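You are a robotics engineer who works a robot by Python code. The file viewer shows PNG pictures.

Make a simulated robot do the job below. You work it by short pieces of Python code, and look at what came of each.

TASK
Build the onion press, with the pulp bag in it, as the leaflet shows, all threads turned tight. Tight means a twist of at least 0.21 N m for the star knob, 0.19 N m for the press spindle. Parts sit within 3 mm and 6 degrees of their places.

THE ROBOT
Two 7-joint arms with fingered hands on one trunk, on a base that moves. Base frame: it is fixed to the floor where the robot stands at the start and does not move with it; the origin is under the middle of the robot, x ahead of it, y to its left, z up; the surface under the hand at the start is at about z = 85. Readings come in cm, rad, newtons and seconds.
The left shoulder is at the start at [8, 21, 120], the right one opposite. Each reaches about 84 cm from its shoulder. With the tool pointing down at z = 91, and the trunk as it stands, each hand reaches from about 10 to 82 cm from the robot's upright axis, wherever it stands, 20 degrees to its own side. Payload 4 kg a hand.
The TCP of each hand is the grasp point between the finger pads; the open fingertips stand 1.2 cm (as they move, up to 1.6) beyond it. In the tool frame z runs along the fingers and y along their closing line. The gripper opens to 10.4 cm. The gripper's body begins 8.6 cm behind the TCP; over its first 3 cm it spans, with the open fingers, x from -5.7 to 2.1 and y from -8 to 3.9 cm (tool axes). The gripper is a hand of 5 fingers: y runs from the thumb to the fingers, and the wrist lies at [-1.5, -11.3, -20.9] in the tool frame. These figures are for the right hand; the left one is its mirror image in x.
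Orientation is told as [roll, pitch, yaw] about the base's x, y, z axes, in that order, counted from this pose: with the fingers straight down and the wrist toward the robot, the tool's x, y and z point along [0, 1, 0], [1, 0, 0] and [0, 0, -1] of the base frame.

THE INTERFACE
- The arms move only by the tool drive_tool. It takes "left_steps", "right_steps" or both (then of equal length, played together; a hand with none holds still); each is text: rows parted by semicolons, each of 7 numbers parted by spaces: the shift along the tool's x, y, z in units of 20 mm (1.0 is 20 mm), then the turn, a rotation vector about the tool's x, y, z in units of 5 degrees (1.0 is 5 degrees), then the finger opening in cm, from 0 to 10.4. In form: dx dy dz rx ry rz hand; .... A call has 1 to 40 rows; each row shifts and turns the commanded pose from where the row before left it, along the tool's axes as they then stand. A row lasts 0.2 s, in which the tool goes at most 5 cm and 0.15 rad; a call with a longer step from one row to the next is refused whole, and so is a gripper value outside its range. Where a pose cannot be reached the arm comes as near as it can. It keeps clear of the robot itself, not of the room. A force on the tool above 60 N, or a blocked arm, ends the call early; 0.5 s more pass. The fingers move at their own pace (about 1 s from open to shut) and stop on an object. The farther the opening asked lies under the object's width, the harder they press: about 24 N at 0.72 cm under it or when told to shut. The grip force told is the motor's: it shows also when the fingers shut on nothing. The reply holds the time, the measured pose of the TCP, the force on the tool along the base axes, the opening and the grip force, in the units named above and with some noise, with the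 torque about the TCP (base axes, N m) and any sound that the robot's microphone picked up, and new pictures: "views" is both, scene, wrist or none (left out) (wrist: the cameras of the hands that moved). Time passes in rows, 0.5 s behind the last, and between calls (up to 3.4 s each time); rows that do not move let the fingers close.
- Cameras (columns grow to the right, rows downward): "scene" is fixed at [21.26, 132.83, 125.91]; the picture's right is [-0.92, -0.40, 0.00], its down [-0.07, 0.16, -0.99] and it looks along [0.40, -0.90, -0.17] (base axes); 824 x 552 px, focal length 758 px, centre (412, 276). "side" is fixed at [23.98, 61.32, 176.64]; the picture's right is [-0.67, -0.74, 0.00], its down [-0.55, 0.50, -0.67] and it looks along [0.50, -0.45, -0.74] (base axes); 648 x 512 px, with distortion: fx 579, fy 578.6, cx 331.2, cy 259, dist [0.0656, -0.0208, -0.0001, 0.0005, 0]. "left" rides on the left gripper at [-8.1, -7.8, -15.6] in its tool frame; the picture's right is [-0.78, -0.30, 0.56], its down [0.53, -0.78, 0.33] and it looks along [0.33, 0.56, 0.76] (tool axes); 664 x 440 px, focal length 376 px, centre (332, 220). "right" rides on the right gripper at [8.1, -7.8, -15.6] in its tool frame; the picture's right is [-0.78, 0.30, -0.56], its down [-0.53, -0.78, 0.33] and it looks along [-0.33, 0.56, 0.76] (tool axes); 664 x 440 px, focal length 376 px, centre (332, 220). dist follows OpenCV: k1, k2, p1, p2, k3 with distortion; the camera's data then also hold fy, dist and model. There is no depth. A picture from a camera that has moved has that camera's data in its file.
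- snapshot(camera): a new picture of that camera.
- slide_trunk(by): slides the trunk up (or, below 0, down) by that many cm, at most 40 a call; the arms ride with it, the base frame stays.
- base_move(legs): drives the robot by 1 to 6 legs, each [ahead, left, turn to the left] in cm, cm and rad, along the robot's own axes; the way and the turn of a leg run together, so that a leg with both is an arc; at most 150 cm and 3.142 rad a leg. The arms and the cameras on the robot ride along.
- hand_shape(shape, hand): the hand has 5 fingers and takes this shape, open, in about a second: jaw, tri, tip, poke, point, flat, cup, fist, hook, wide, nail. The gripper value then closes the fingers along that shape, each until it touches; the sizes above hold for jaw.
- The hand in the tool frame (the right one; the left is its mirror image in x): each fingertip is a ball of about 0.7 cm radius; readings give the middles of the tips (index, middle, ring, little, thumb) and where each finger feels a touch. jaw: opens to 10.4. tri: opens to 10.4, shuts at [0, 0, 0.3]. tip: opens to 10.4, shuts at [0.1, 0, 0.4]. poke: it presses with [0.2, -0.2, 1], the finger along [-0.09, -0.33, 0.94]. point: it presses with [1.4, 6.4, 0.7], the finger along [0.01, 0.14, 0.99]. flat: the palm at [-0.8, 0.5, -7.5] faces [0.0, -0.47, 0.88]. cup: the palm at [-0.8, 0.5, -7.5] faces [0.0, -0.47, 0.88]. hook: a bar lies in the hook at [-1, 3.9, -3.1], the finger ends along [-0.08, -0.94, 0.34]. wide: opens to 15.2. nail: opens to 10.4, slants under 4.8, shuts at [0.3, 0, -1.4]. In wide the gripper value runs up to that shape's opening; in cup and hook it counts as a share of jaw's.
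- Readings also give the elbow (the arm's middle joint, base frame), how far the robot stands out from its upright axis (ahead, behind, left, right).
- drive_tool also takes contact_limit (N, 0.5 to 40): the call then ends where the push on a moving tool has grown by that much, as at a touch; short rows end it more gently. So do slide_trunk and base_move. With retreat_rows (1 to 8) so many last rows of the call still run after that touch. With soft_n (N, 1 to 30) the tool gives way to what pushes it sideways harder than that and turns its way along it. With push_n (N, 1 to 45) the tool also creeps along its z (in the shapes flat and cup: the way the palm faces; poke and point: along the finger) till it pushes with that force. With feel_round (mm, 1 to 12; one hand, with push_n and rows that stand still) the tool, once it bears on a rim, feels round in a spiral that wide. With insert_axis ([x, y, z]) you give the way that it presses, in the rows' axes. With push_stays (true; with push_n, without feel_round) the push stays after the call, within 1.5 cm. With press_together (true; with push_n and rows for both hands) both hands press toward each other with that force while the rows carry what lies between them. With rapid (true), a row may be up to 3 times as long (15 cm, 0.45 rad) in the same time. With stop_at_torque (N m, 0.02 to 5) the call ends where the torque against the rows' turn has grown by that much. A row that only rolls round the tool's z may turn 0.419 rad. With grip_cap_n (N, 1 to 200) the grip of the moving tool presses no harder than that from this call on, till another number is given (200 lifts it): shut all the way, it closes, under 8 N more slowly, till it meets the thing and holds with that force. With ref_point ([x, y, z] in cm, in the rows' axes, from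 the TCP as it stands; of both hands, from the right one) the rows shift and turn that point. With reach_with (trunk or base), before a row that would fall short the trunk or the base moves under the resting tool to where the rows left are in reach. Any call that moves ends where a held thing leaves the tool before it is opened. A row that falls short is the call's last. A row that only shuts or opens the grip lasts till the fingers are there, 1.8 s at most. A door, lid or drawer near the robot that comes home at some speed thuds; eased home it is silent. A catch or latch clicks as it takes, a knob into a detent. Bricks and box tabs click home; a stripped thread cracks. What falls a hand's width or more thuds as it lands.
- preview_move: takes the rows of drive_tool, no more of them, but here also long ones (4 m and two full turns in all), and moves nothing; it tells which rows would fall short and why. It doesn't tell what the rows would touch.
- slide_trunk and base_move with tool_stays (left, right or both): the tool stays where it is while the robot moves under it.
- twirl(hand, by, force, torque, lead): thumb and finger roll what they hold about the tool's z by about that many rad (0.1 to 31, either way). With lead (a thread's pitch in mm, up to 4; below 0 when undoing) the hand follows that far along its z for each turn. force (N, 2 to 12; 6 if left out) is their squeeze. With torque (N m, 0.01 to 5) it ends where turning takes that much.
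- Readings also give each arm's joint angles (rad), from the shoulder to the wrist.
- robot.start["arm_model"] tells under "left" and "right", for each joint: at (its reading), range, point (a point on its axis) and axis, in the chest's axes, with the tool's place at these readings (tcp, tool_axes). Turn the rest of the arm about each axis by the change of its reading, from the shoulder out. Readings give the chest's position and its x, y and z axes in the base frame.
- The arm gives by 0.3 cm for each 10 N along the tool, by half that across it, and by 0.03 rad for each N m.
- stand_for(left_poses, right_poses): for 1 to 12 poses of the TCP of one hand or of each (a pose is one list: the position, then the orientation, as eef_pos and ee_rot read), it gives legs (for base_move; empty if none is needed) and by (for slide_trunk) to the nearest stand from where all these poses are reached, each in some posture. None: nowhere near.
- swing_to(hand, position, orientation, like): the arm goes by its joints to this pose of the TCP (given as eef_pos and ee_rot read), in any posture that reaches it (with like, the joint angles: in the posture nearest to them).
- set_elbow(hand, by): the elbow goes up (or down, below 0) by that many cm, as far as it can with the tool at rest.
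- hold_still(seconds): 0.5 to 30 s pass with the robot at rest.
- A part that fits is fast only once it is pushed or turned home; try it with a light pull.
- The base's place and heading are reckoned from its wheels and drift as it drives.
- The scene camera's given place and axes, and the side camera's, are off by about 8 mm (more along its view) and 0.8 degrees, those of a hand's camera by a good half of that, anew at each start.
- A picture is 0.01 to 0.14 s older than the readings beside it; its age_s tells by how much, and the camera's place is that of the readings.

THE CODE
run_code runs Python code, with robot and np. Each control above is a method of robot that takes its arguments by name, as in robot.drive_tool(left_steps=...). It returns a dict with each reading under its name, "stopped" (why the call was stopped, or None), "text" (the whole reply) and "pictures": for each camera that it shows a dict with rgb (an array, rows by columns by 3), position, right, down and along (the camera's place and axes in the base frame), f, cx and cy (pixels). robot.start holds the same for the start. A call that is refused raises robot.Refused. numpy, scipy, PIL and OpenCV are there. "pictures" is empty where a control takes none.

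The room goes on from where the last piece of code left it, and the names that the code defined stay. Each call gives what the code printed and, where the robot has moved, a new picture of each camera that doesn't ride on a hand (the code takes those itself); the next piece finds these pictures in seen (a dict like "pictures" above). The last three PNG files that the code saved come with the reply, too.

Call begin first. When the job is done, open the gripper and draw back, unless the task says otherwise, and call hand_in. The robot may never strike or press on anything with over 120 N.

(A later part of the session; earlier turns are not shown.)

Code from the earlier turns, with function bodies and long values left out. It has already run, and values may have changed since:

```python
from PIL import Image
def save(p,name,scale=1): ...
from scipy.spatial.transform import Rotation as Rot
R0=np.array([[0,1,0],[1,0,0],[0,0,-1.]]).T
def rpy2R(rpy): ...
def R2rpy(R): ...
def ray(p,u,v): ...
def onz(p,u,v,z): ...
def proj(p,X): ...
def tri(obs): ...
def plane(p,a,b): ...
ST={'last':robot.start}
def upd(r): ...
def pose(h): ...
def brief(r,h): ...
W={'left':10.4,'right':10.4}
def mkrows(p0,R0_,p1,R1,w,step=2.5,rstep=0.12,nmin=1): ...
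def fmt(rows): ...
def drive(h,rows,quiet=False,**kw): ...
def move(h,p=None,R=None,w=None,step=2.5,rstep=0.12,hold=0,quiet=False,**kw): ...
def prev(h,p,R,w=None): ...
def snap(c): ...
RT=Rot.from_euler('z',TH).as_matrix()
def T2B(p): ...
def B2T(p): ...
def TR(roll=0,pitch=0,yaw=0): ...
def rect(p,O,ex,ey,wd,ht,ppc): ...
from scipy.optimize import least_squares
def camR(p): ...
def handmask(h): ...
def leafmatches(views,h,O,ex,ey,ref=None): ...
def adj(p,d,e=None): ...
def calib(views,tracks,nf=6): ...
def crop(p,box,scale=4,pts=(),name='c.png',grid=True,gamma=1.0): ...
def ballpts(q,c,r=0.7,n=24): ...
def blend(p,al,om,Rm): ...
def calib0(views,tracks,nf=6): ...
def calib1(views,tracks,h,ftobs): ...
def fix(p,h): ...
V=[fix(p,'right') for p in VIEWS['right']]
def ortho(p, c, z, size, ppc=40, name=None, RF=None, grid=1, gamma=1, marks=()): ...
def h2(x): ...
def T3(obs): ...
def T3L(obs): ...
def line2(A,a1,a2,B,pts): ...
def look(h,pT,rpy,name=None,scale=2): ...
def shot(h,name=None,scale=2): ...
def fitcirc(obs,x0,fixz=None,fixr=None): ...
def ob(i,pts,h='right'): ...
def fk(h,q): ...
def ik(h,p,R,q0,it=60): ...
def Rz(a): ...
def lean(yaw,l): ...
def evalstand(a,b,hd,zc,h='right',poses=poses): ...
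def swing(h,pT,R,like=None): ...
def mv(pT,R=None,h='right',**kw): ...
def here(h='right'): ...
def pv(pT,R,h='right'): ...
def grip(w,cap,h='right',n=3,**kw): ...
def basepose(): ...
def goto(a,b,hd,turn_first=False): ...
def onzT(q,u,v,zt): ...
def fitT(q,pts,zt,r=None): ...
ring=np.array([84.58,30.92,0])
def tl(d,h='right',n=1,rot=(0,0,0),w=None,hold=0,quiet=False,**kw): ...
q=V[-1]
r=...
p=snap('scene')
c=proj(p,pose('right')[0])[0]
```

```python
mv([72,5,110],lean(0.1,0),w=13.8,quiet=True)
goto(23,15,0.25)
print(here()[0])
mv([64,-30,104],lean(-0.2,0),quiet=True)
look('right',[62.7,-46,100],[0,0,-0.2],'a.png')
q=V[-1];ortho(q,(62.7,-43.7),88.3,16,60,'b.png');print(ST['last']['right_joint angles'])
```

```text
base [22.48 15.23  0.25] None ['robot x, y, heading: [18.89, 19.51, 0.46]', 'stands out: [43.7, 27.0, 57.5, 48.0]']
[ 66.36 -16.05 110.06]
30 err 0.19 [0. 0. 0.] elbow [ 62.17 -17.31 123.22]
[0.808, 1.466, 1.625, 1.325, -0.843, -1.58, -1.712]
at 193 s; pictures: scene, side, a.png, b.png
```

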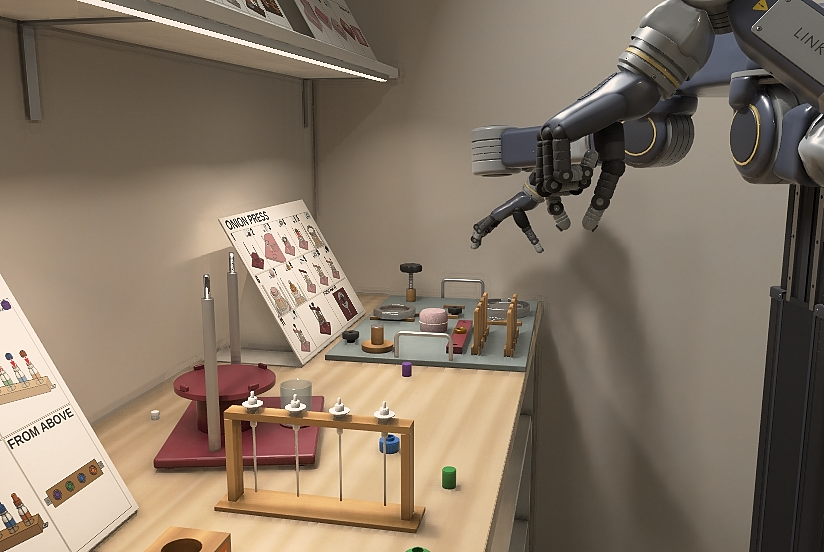

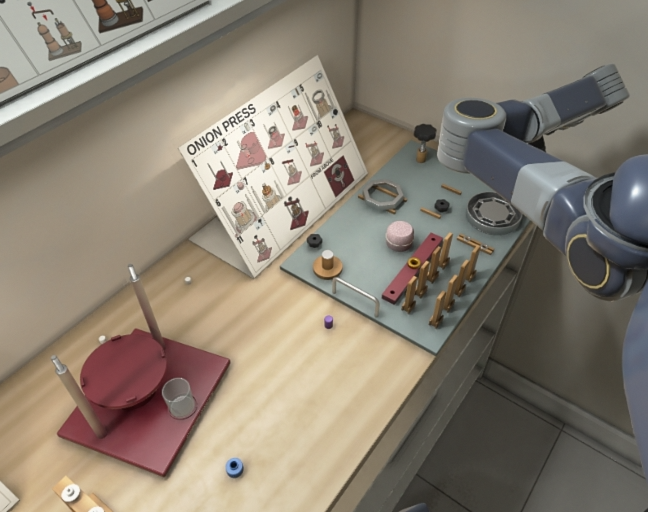

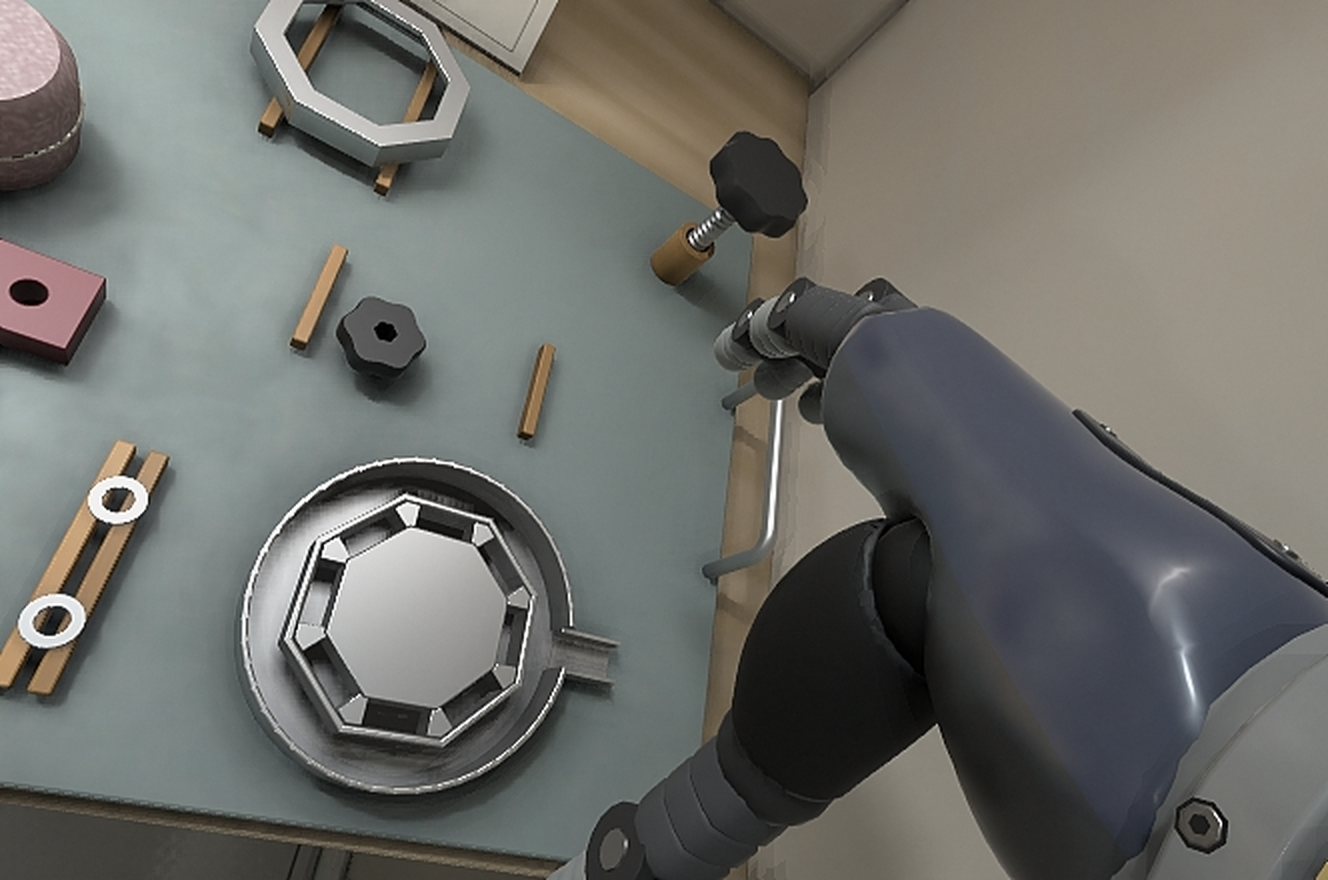

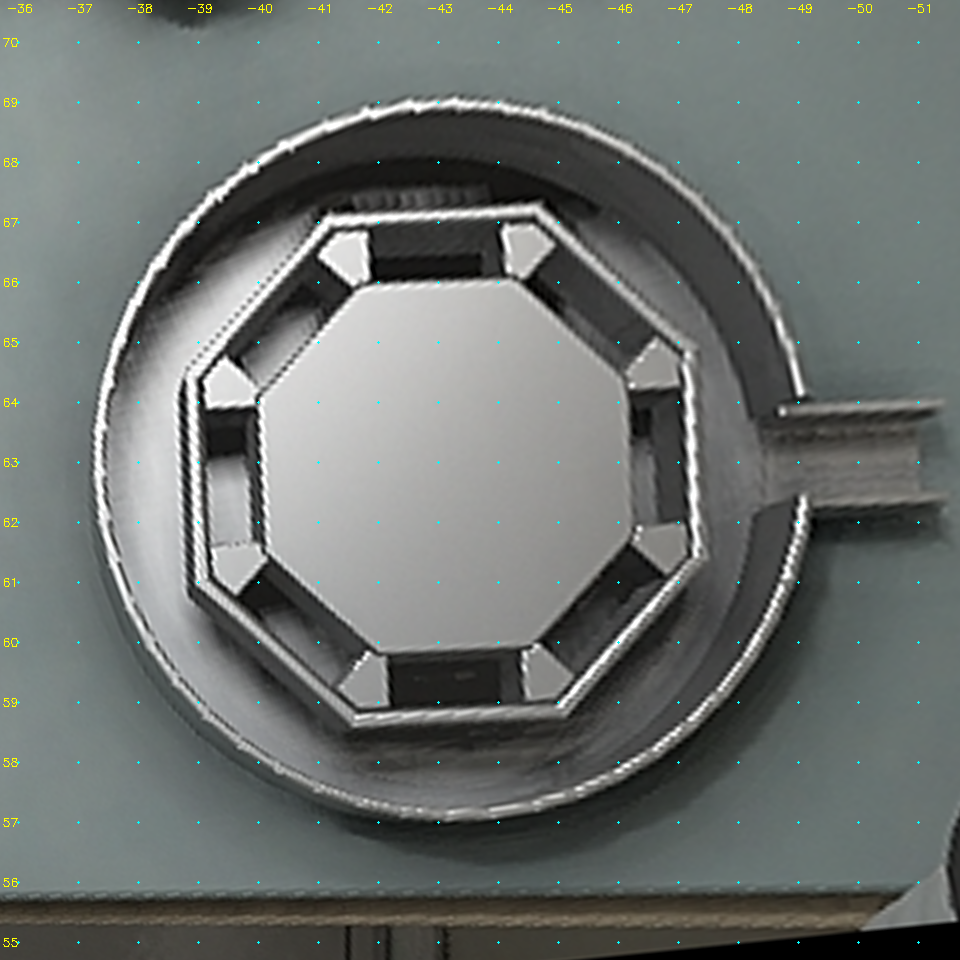

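```python
Rp=lean(-0.2,0);c=np.array([63.04,-43.25,0])+Rp@[0.3,0,0]
mv(c+[0,0,92],Rp,quiet=True)
mv(c+[0,0,87.2],Rp,step=0.5,contact_limit=4,hold=1)
r=grip(10.6,16);print(r['right_fingertips'])
q=shot('right','a.png')
```

```text
right pos [ 70.45 -29.1   87.21] rot [0.006, -0.002, 0.001] F [0.1, -0.4, 0.1] T [0.0, -0.04, 0.02] w 13.8 g 0.0 stop None
   > right joints allow a turn about the tool's z of: [1.222, -1.571]
right pos [ 70.37 -29.12  87.23] rot [0.004, -0.002, 0.003] F [-1.4, -0.3, 2.2] T [0.03, 0.08, 0.1] w 11.58 g 13.5 stop None
   > right_touch: [[0.66, 6.0, -1.08], [-1.18, 5.95, 0.1], [-2.62, 5.67, -0.31], -, [0.13, -5.95, -1.12]]
   > right joints allow a turn about the tool's z of: [1.222, -1.571]
[[0.56, 6.57, -0.06], [-1.17, 6.46, 0.09], [-2.8, 6.14, -0.06], [-4.27, 5.72, -2.01], [-0.02, -6.51, -0.1]]
at 198 s; pictures: scene, side, a.png
```

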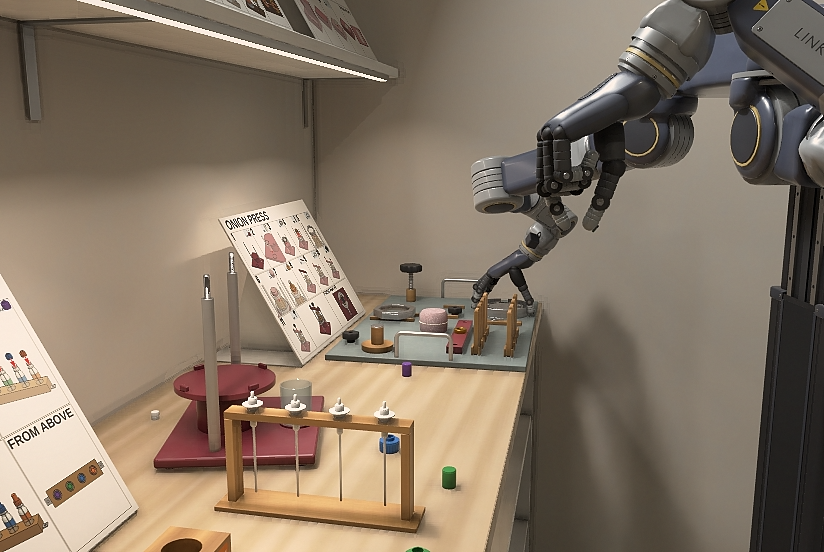

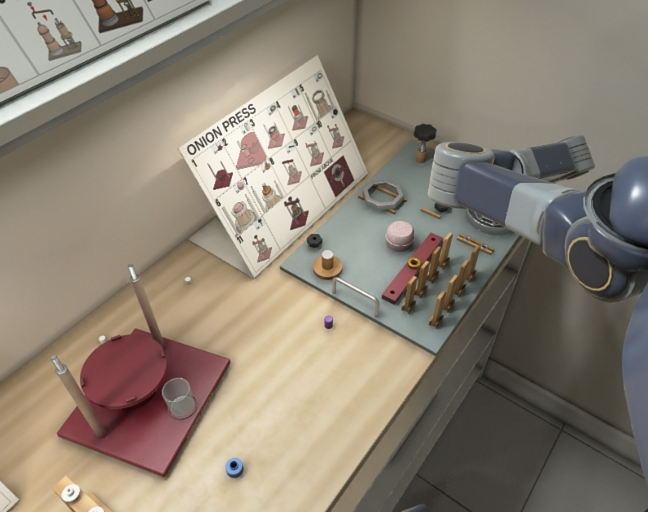

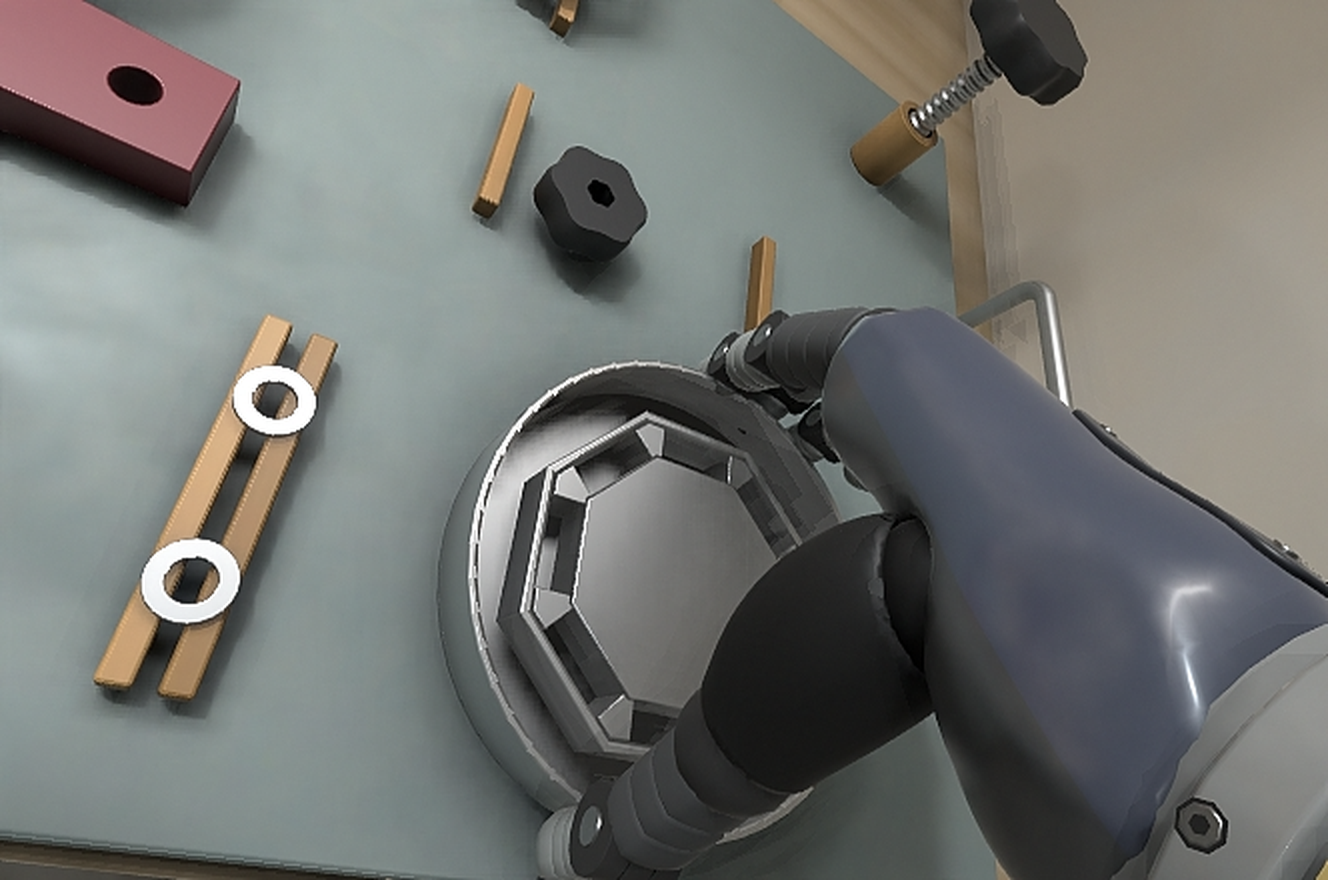

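```python
tl([0,0,-2],n=5,quiet=True);q=shot('right','a.png');brief(ST['last'],'right');print(ST['last']['right_mean force'])
```

```text
right pos [ 70.49 -29.26  89.1 ] rot [0.005, 0.001, 0.0] F [0.7, 0.2, -4.7] T [0.0, -0.01, 0.02] w 11.45 g 15.8 stop None
   > right_touch: [[0.66, 5.87, -1.01], [-1.17, 5.92, 0.1], [-2.56, 5.58, -0.25], -, [0.0, -5.95, -0.88]]
[-0.03, -0.17, -4.36]
at 200 s; pictures: scene, side, a.png
```

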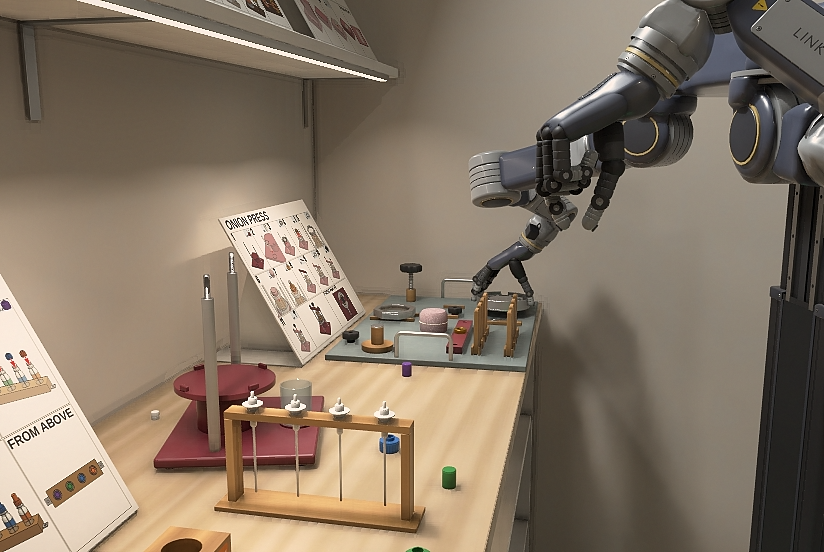

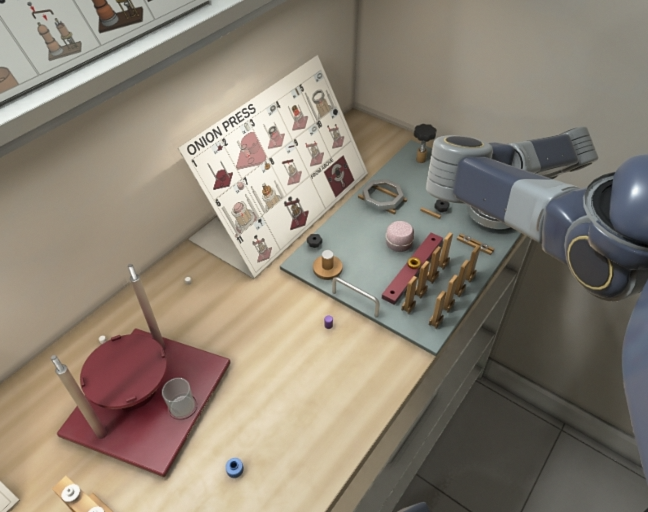

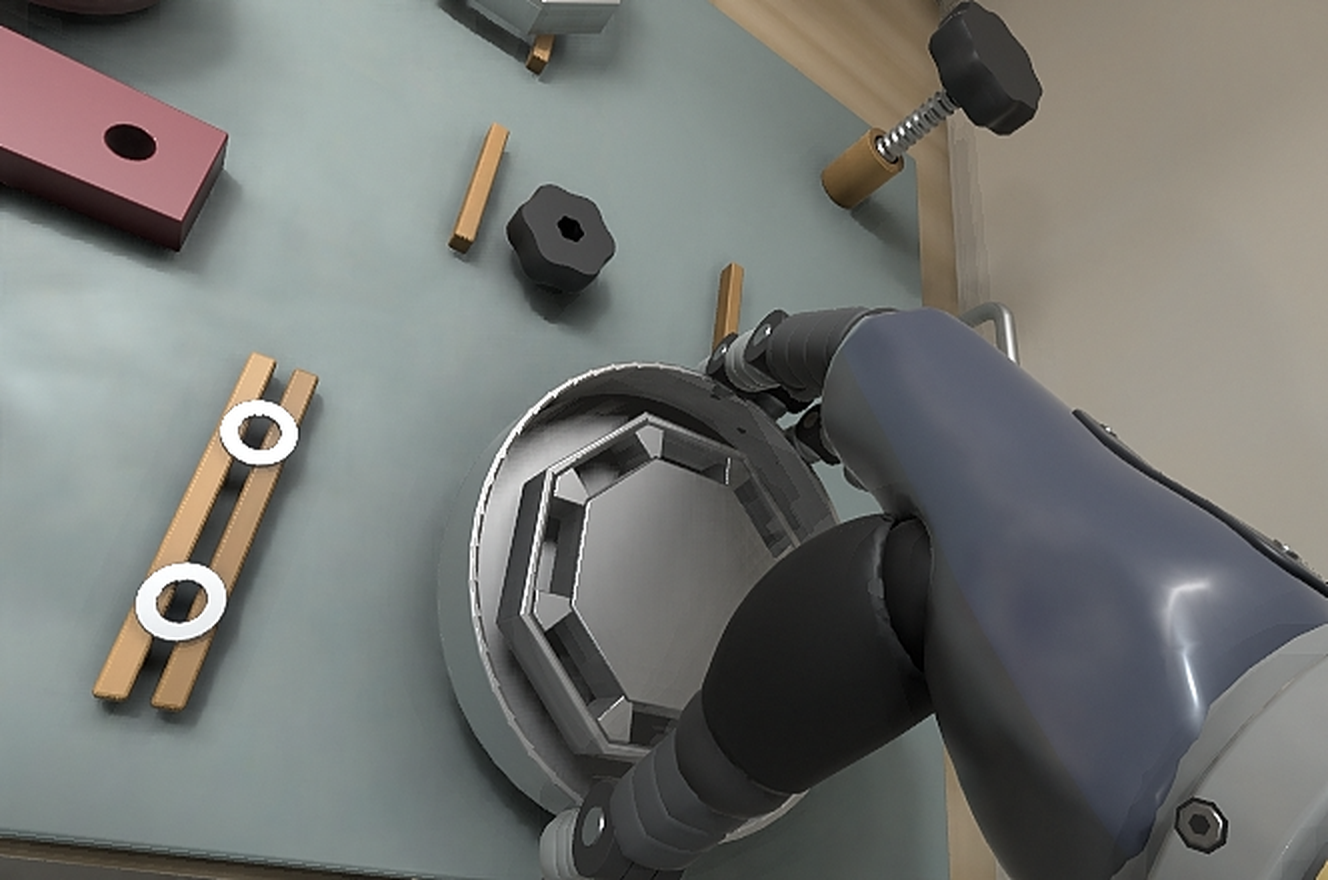

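```python
def pathrows(h,wps,step=2.0,rstep=0.1,w=None):
    p0,R0_=pose(h);rows=[];w=W[h] if w is None else w
    for p,R in wps:
        p=T2B(p);R=RT@R;rows+=mkrows(p0,R0_,p,R,w,step,rstep);p0,R0_=p,R
    return rows
def pvpath(wps,h='right'):
    t=robot.preview_move(**{h+'_steps':fmt(pathrows(h,wps,10,0.4))})['text'].split('\n')[0];print(t);return t.startswith('every')
def go(wps,h='right',step=2.0,rstep=0.1,hold=0,w=None,check=True,**kw):
    if check and not pvpath(wps,h): raise RuntimeError('not in reach')
    rows=pathrows(h,wps,step,rstep,w);return drive(h,rows+[[0,0,0,0,0,0,rows[-1][6]]]*hold,**kw)
p,R=here()
go([(p+[0,0,12],R),([72,-20,102],lean(-0.6,0)),([72,5,102],lean(-1.2,0)),([67,15,98],lean(-1.5,0)),([67,15,89],lean(-1.5,0))],step=1.5,hold=1)
print(ST['last']['right_joint angles']);q=shot('right','a.png',1.5)
```

```text
every row is in reach
right pos [62.34 28.37 88.92] rot [-0.002, -0.005, -1.291] F [-0.3, 0.0, -4.9] T [0.01, -0.01, 0.04] w 11.12 g 16.2 stop None
   > right_touch: [[0.6, 5.82, -0.82], [-1.07, 5.89, 0.25], [-2.61, 5.51, -0.1], -, [0.05, -6.0, -0.9]]
   > right joints allow a turn about the tool's z of: [1.571, -3.142]
[-1.283, 1.241, 1.763, 1.37, -1.939, -1.389, 1.737]
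at 213 s; pictures: scene, side, a.png
```

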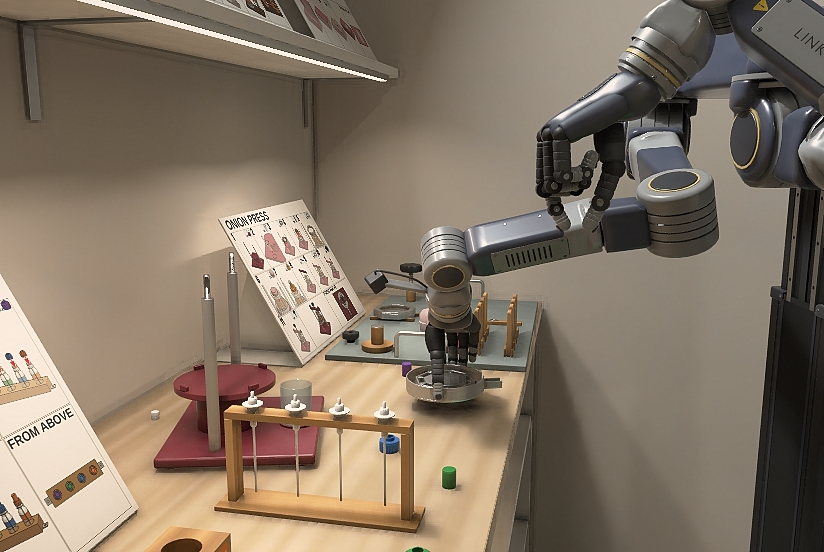

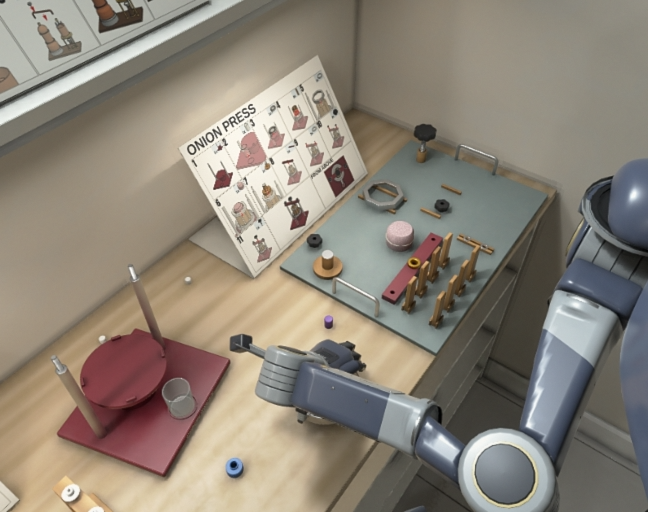

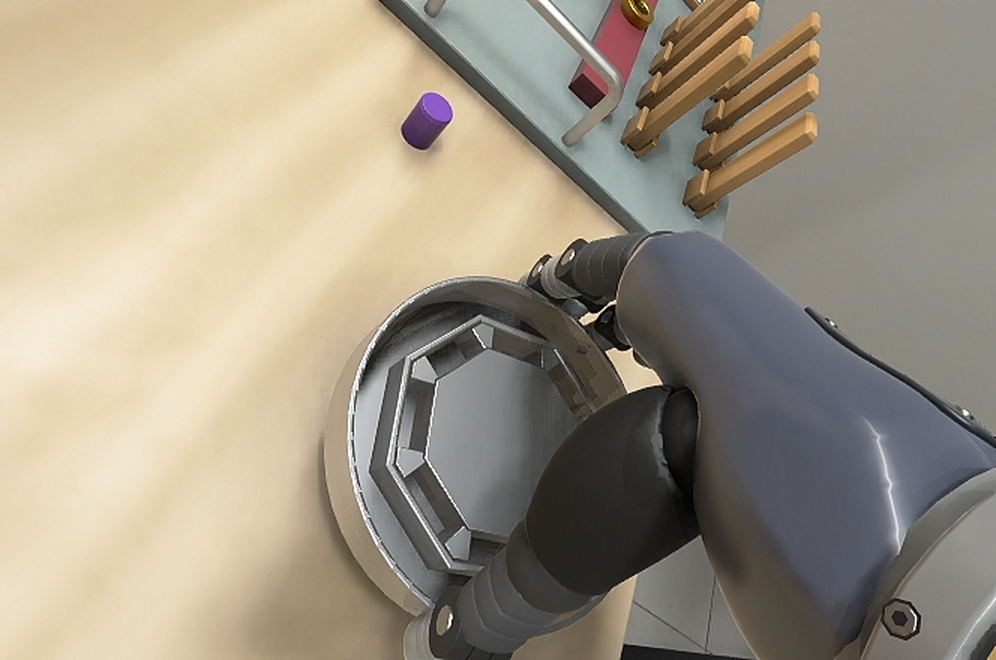

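```python
tl([0,0,3.2],n=20,contact_limit=5);print(here()[0])
r=tl([0,0,0],hold=2,quiet=True);print(r['right_mean force'])
```

```text
right pos [62.39 28.53 86.44] rot [-0.002, -0.005, -1.291] F [0.2, 0.1, -3.5] T [0.02, 0.02, -0.01] w 11.12 g 15.8 stop stopped in row 19 (right hand): the force on the tool changed by as much as was asked; the commanded pose now lies on the row's line, as far along as the tool got
   > right_touch: [[0.5, 5.79, -0.82], [-0.97, 6.0, 0.22], [-2.61, 5.54, -0.1], -, [0.09, -6.0, -0.85]]
   > right joints allow a turn about the tool's z of: [1.571, -3.316]
   > stopped in row 19 (right hand): the force on the tool changed by as much as was asked; the commanded pose now lies on the row's line, as far along as the tool got
[66.91 15.17 86.44]
[0.13, 0.03, -3.43]
at 218 s; pictures: scene, side
```

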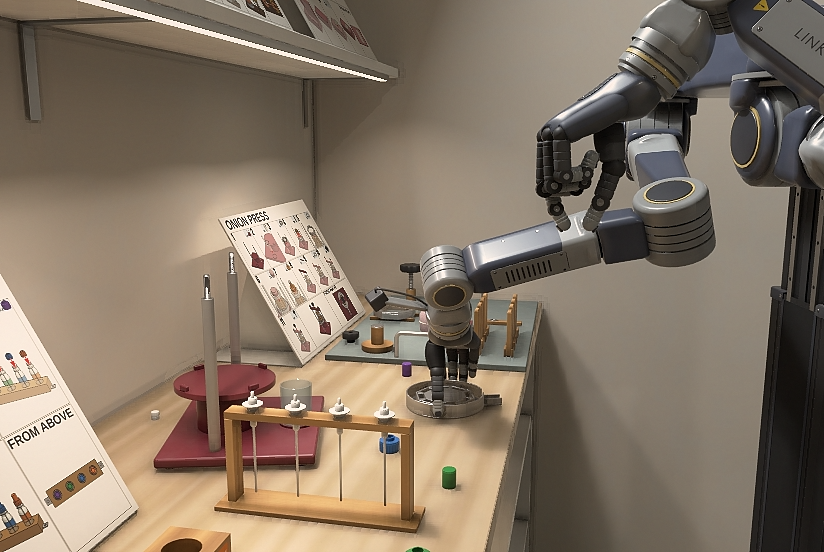

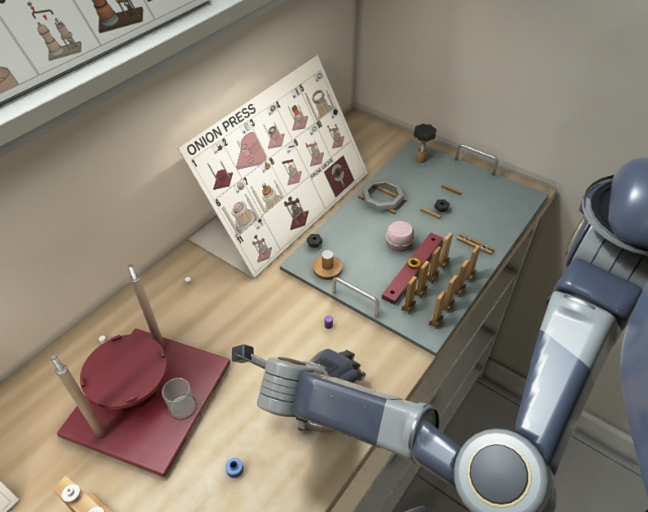

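```python
r=tl([0,0,0.1],hold=2,quiet=True);print(r['right_mean force'])
tl([0,0,0],w=13.8,hold=3,quiet=True)
p,R=here()
go([(p+[0,0,12],R),([70,12,102],lean(-0.4,0)),([70,13,100],lean(0.69,0))],hold=1)
q=shot('right','a.png',1.5);print(ST['last']['right_joint angles'])
ortho(q,(66.6,15),87.4,18,55,'b.png');pvpath([([67,15,86],lean(0.69,0))])
```

```text
[0.28, 0.07, -2.12]
every row is in reach
right pos [65.97 26.98 99.85] rot [-0.004, -0.001, 0.894] F [0.1, -0.2, -0.5] T [0.01, -0.01, -0.01] w 13.79 g 0.0 stop None
   > right joints allow a turn about the tool's z of: [0.698, -1.92]
[-1.08, 1.45, 1.679, 2.059, -0.77, -1.45, -1.477]
every row is in reach
at 227 s; pictures: scene, side, a.png, b.png
```

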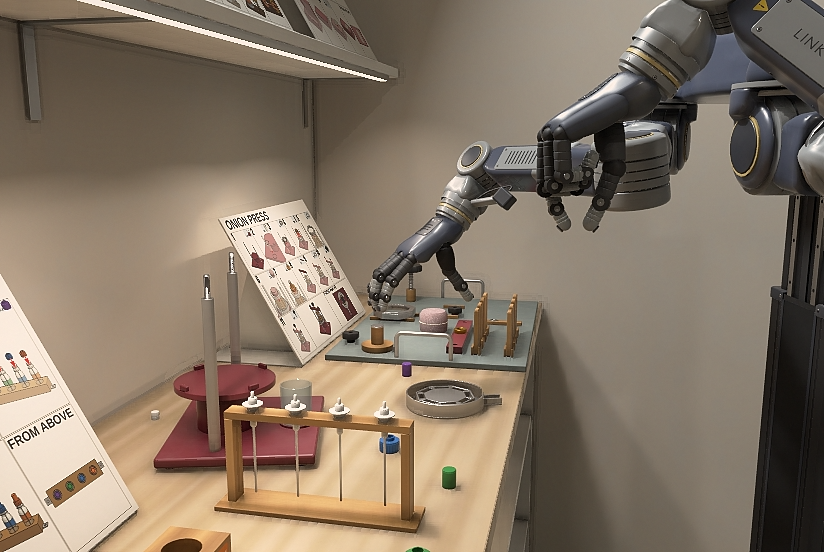

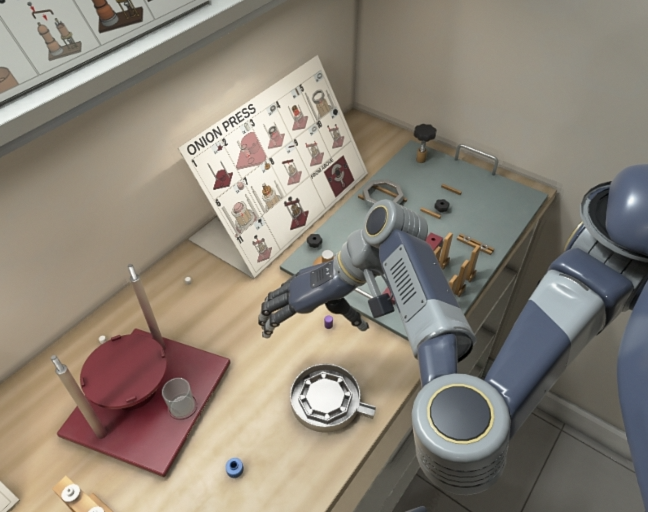

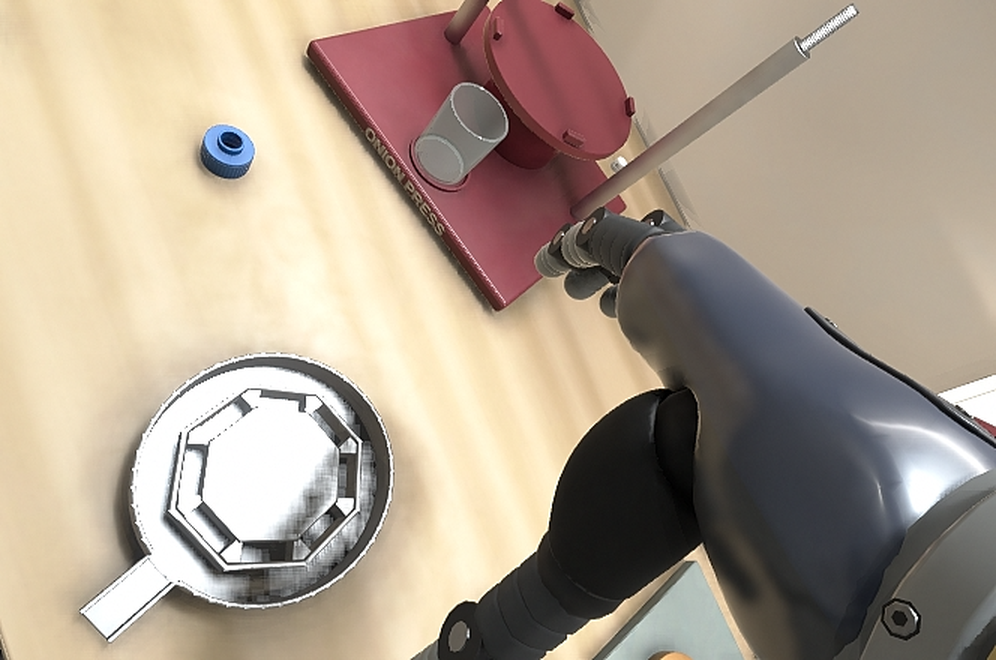

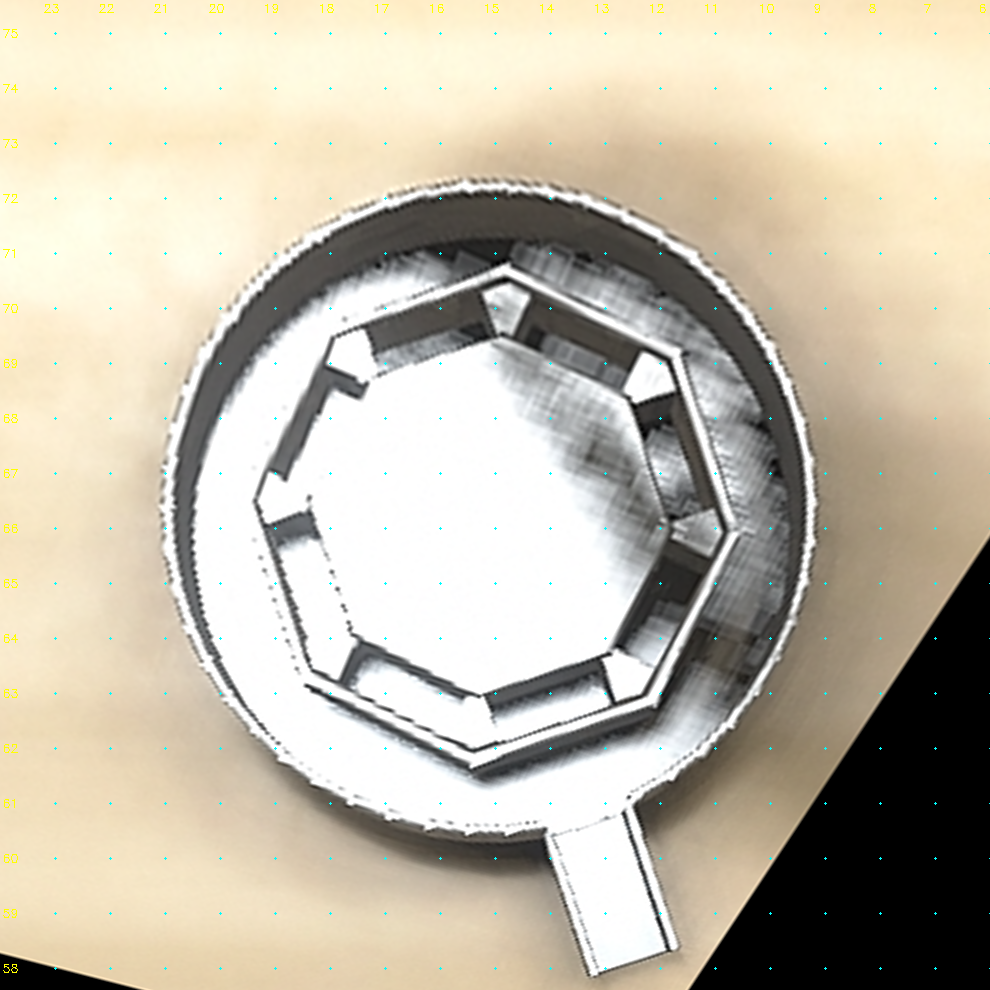

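```python
Rp=lean(0.726,0);c=np.array([66.36,15.1,0])+Rp@[0.45,0,0]
mv(c+[0,0,91],Rp,quiet=True)
mv(c+[0,0,86.3],Rp,step=0.5,contact_limit=4,hold=1)
r=grip(10.3,20);print(r['right_fingertips'])
tl([0,0,-2],n=5,quiet=True);q=shot('right','a.png');brief(ST['last'],'right');print(ST['last']['right_mean force'],ST['last']['chest position'])
```

```text
right pos [61.52 28.64 86.19] rot [0.0, -0.001, 0.93] F [0.2, 0.0, 0.0] T [0.01, -0.01, 0.01] w 13.79 g 0.0 stop None
   > right joints allow a turn about the tool's z of: [0.873, -2.094]
right pos [61.51 28.56 86.31] rot [0.002, -0.005, 0.932] F [-0.5, -0.8, 5.1] T [0.1, 0.01, 0.04] w 11.31 g 20.5 stop None
   > right_touch: [[0.62, 5.87, -0.72], [-0.98, 6.01, 0.14], [-2.58, 5.54, -0.08], -, [-0.01, -5.85, -0.89]]
   > right joints allow a turn about the tool's z of: [0.873, -2.094]
[[0.62, 6.42, 0.04], [-1.04, 6.34, 0.16], [-2.77, 6.09, -0.15], [-4.31, 5.55, -1.78], [0.06, -6.39, -0.18]]
right pos [61.4  28.51 88.25] rot [0.001, -0.001, 0.93] F [-0.6, 0.2, -4.1] T [0.0, 0.0, 0.01] w 11.02 g 20.3 stop None
   > right_touch: [[0.56, 5.88, -0.53], [-0.98, 5.98, 0.18], [-2.54, 5.63, -0.12], -, [0.02, -5.81, -0.6]]
[-0.19, -0.03, -3.98] [19.63, 19.6, 126.02]
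at 235 s; pictures: scene, side, a.png
```

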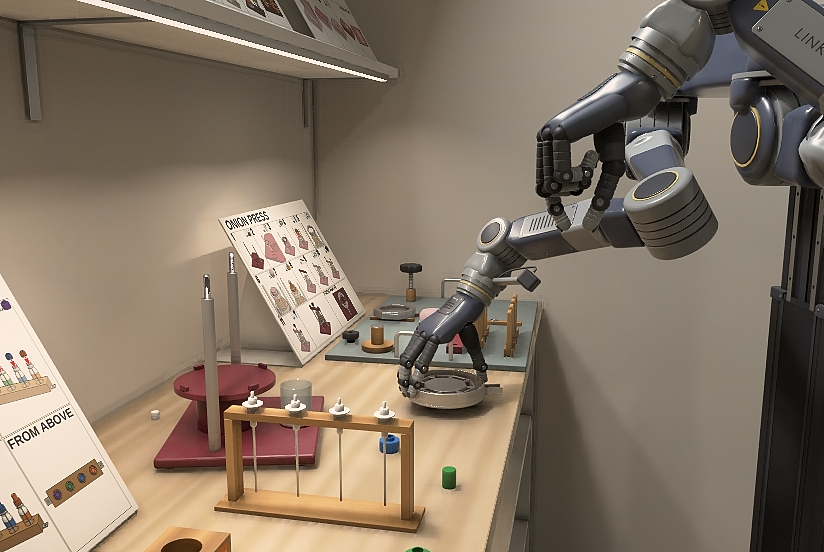

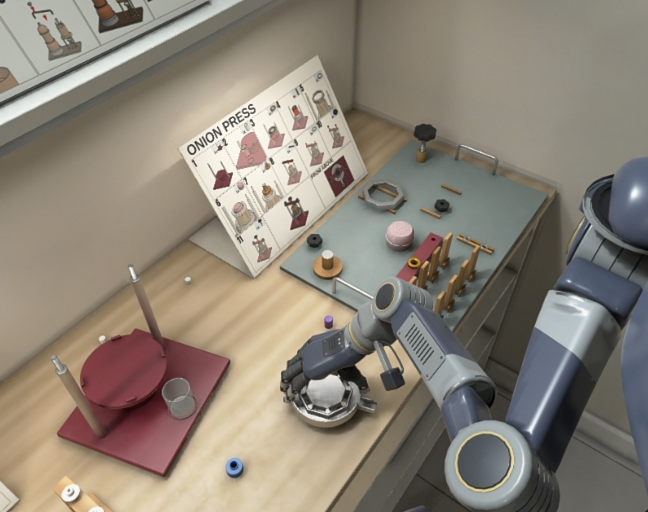

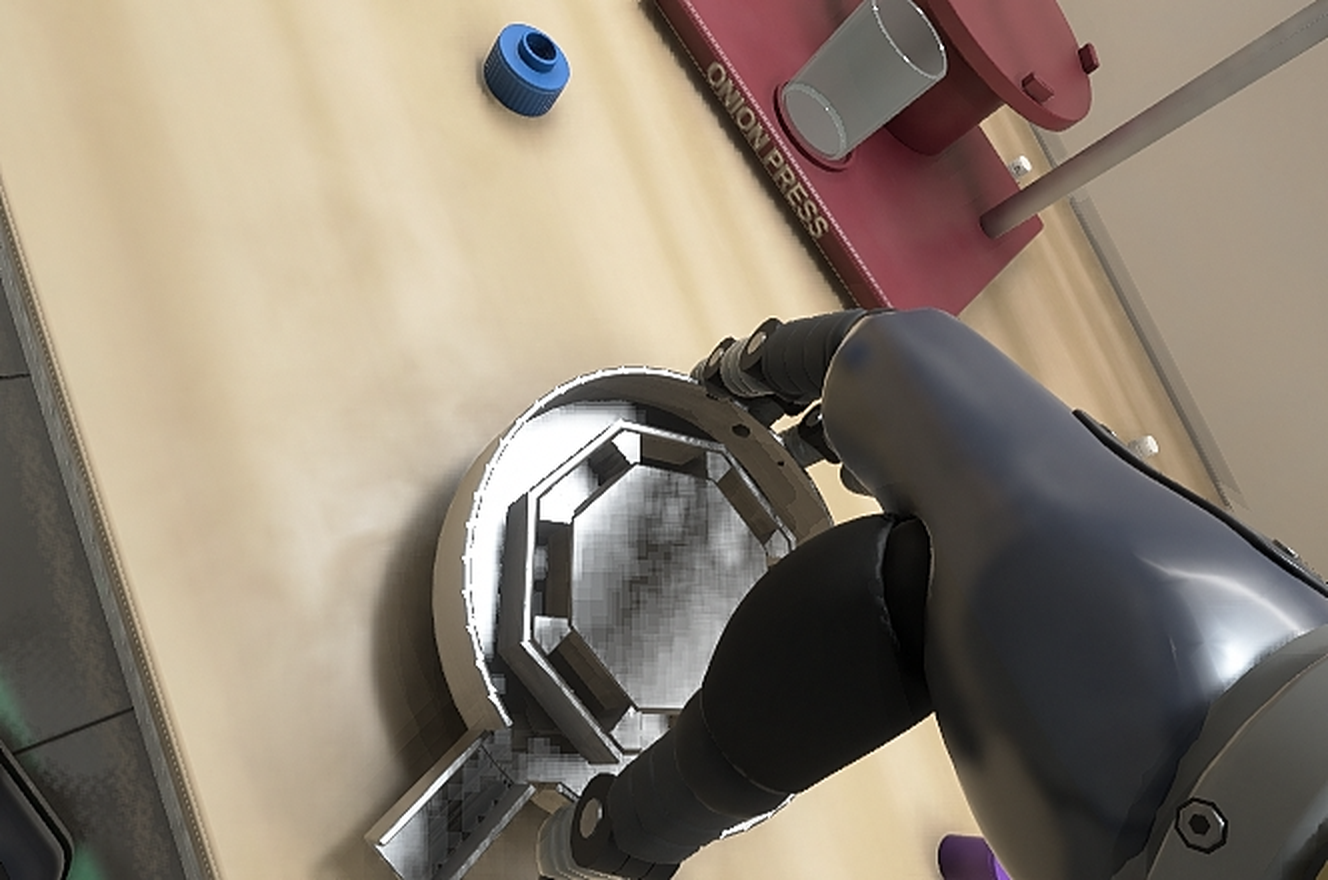

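```python
p,R=here()
go([(p+[0,0,8],R),([73,6,103],lean(0.52,0))],step=1.5)
goto(24.5,30,0.4)
print(here()[0]);q=shot('right','a.png');brief(ST['last'],'right')
```

```text
every row is in reach
right pos [ 70.4   20.81 103.09] rot [-0.001, 0.005, 0.732] F [-0.9, 0.3, -4.8] T [0.03, 0.02, 0.01] w 10.95 g 20.3 stop None
   > right_touch: [[0.58, 5.93, -0.63], [-0.99, 5.98, 0.2], [-2.46, 5.56, -0.18], -, [-0.09, -5.93, -0.49]]
   > right joints allow a turn about the tool's z of: [3.84, -1.92]
base [25.12 29.78  0.4 ] None ['robot x, y, heading: [18.5, 34.29, 0.605]', 'stands out: [54.4, 27.0, 57.2, 30.7]']
[ 76.26  27.7  103.17]
right pos [ 68.7   42.92 103.07] rot [-0.006, 0.002, 0.866] F [-0.1, 0.1, -2.7] T [0.05, 0.01, 0.02] w 10.94 g 19.9 stop None
   > right_touch: [[0.57, 5.9, -0.59], [-1.07, 6.03, 0.22], [-2.51, 5.55, -0.11], -, [0.08, -5.89, -0.57]]
at 241 s; pictures: scene, side, a.png
```

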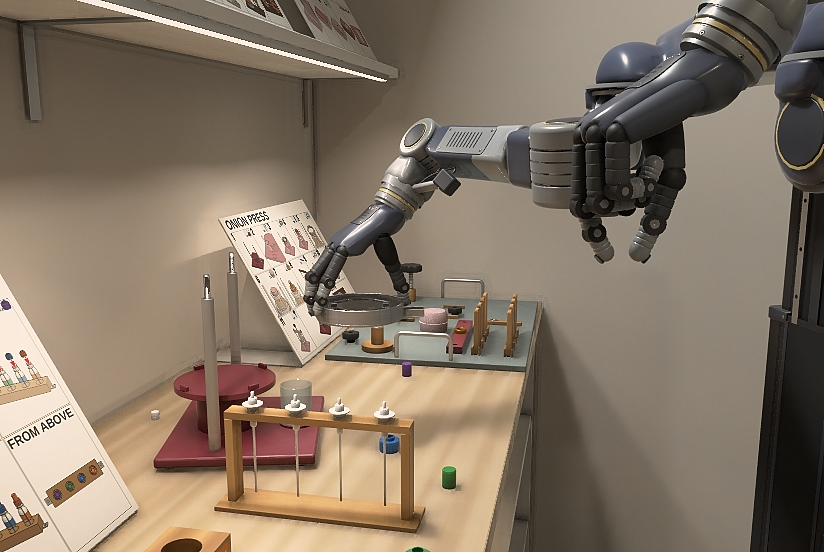

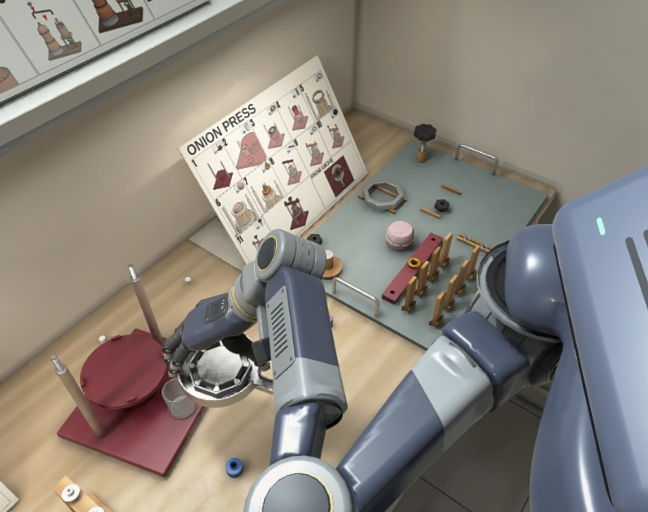

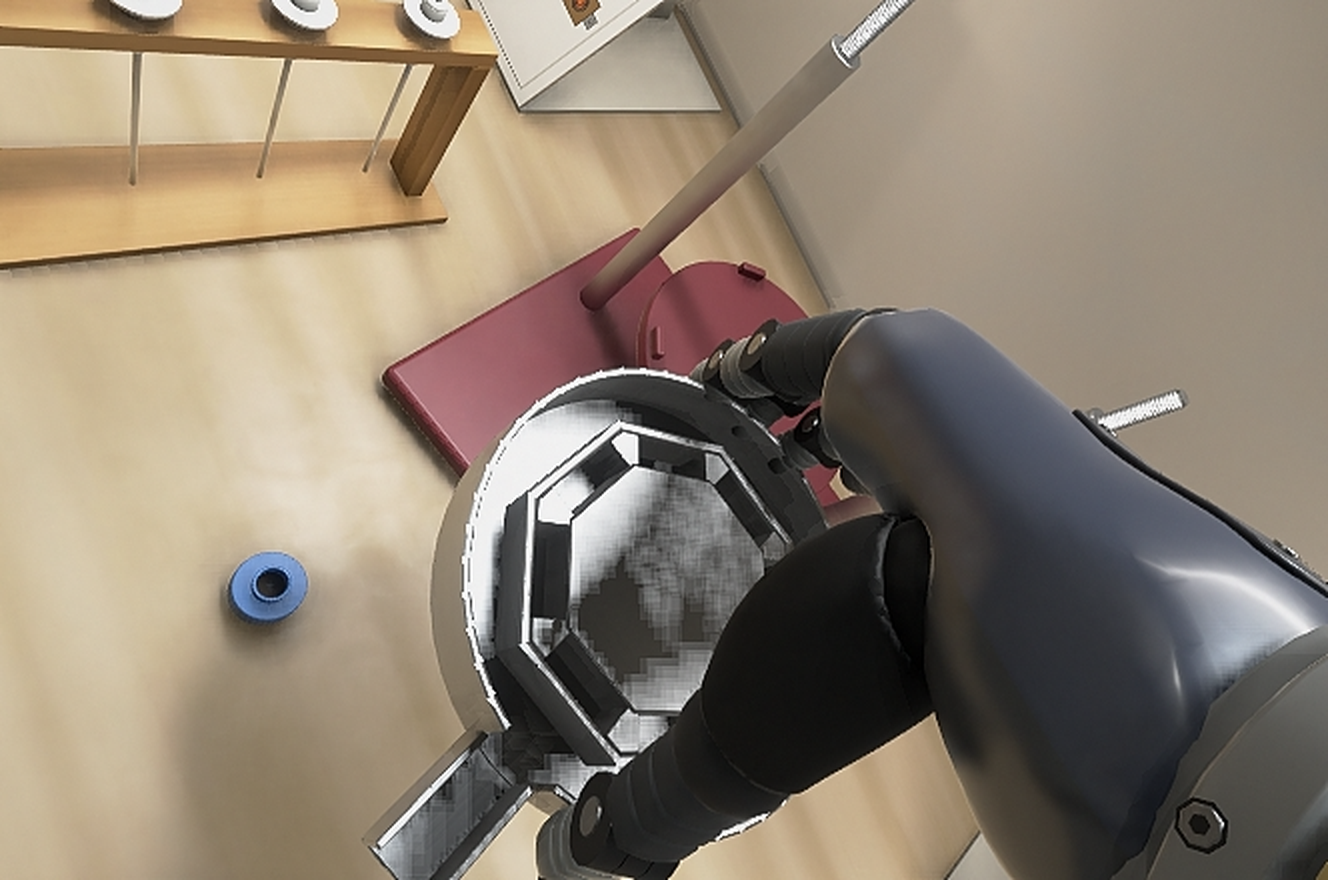

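```python
PM=dict(lugFL=[-4.48,4.48,93.75],lugBL=[4.48,4.48,93.75],lugBR=[4.48,-4.48,93.75],lugFR=[-4.48,-4.48,93.75],shL=[0,8.84,106.45],shR=[0,-8.84,106.45],topL=[0,8.84,109.4],topR=[0,-8.84,109.4],cFL=[-12.7,11,86.27],cFR=[-12.7,-11,86.27],footL=[0,8.84,86.65],footR=[0,-8.84,86.65],ring=[-9.62,0,86.65])
PP=np.array([93.87,33.61,0.266,0])
def P2T(p,PP_=None):
    x=PP if PP_ is None else PP_
    return (Rz(x[2])@np.array(p,float).T).T+[x[0],x[1],x[3]]
def T2P(p): return Rz(-PP[2])@(np.array(p,float)-[PP[0],PP[1],PP[3]])
def pT(q,X): return proj(q,(RT@np.atleast_2d(X).T).T)
def fitpress(obs,wz=0.1,wy=0.01):
    def f(x): return np.r_[np.concatenate([pT(q,P2T(PM[n],x))[0]-h2(uv) for q,n,uv in obs])/0.7,x[3]/wz,(x[2]-PP[2])/wy]
    s=least_squares(f,PP);print(s.x.round(3).tolist(),(s.fun[:-2]*0.7).round(1));return s.x
PP=fitpress([(q,'lugFL',(657,342)),(q,'lugBL',(752,270)),(q,'shL',(846,53)),(q,'topR',(1183,399)),(q,'cFL',(384,376)),(q,'footL',(593,297))])
def pTool(q,X): return proj(q,q['tcp']+(q['R']@np.atleast_2d(X).T).T)
# pan model: z up from its bottom; corners of outer octagon r=4.66 at h=1.8, rim r=5.93 at h=2.2 ; u = away
def panTool(x,P):  # x: ox,oy,oz(bottom centre in tool), rotvec
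    return (Rot.from_rotvec(x[3:6]).as_matrix()@R0.T@Rz(-0.4)@np.atleast_2d(P).T).T+x[:3]
cor=lambda d,r=4.66,h=1.8:[r*np.cos(np.radians(d)),r*np.sin(np.radians(d)),h]
x0=np.array([-0.45,0,1.4,0,0,0])
for d in np.arange(22.5,360,45): print(d,(pTool(q,panTool(x0,cor(d)))[0]*2).round(0))
crop(q,(170,170,430,440),5,name='a.png');
```

```text
[93.849, 33.471, 0.271, 0.045] [ 1.   0.1  0.5  0.6 -0.3 -0.8 -0.2 -0.1  0.6 -0.8 -1.8  1.6]
22.5 [728. 444.]
67.5 [624. 417.]
112.5 [533. 490.]
157.5 [525. 642.]
202.5 [622. 764.]
247.5 [745. 761.]
292.5 [809. 662.]
337.5 [798. 538.]
at 241 s; pictures: a.png
```

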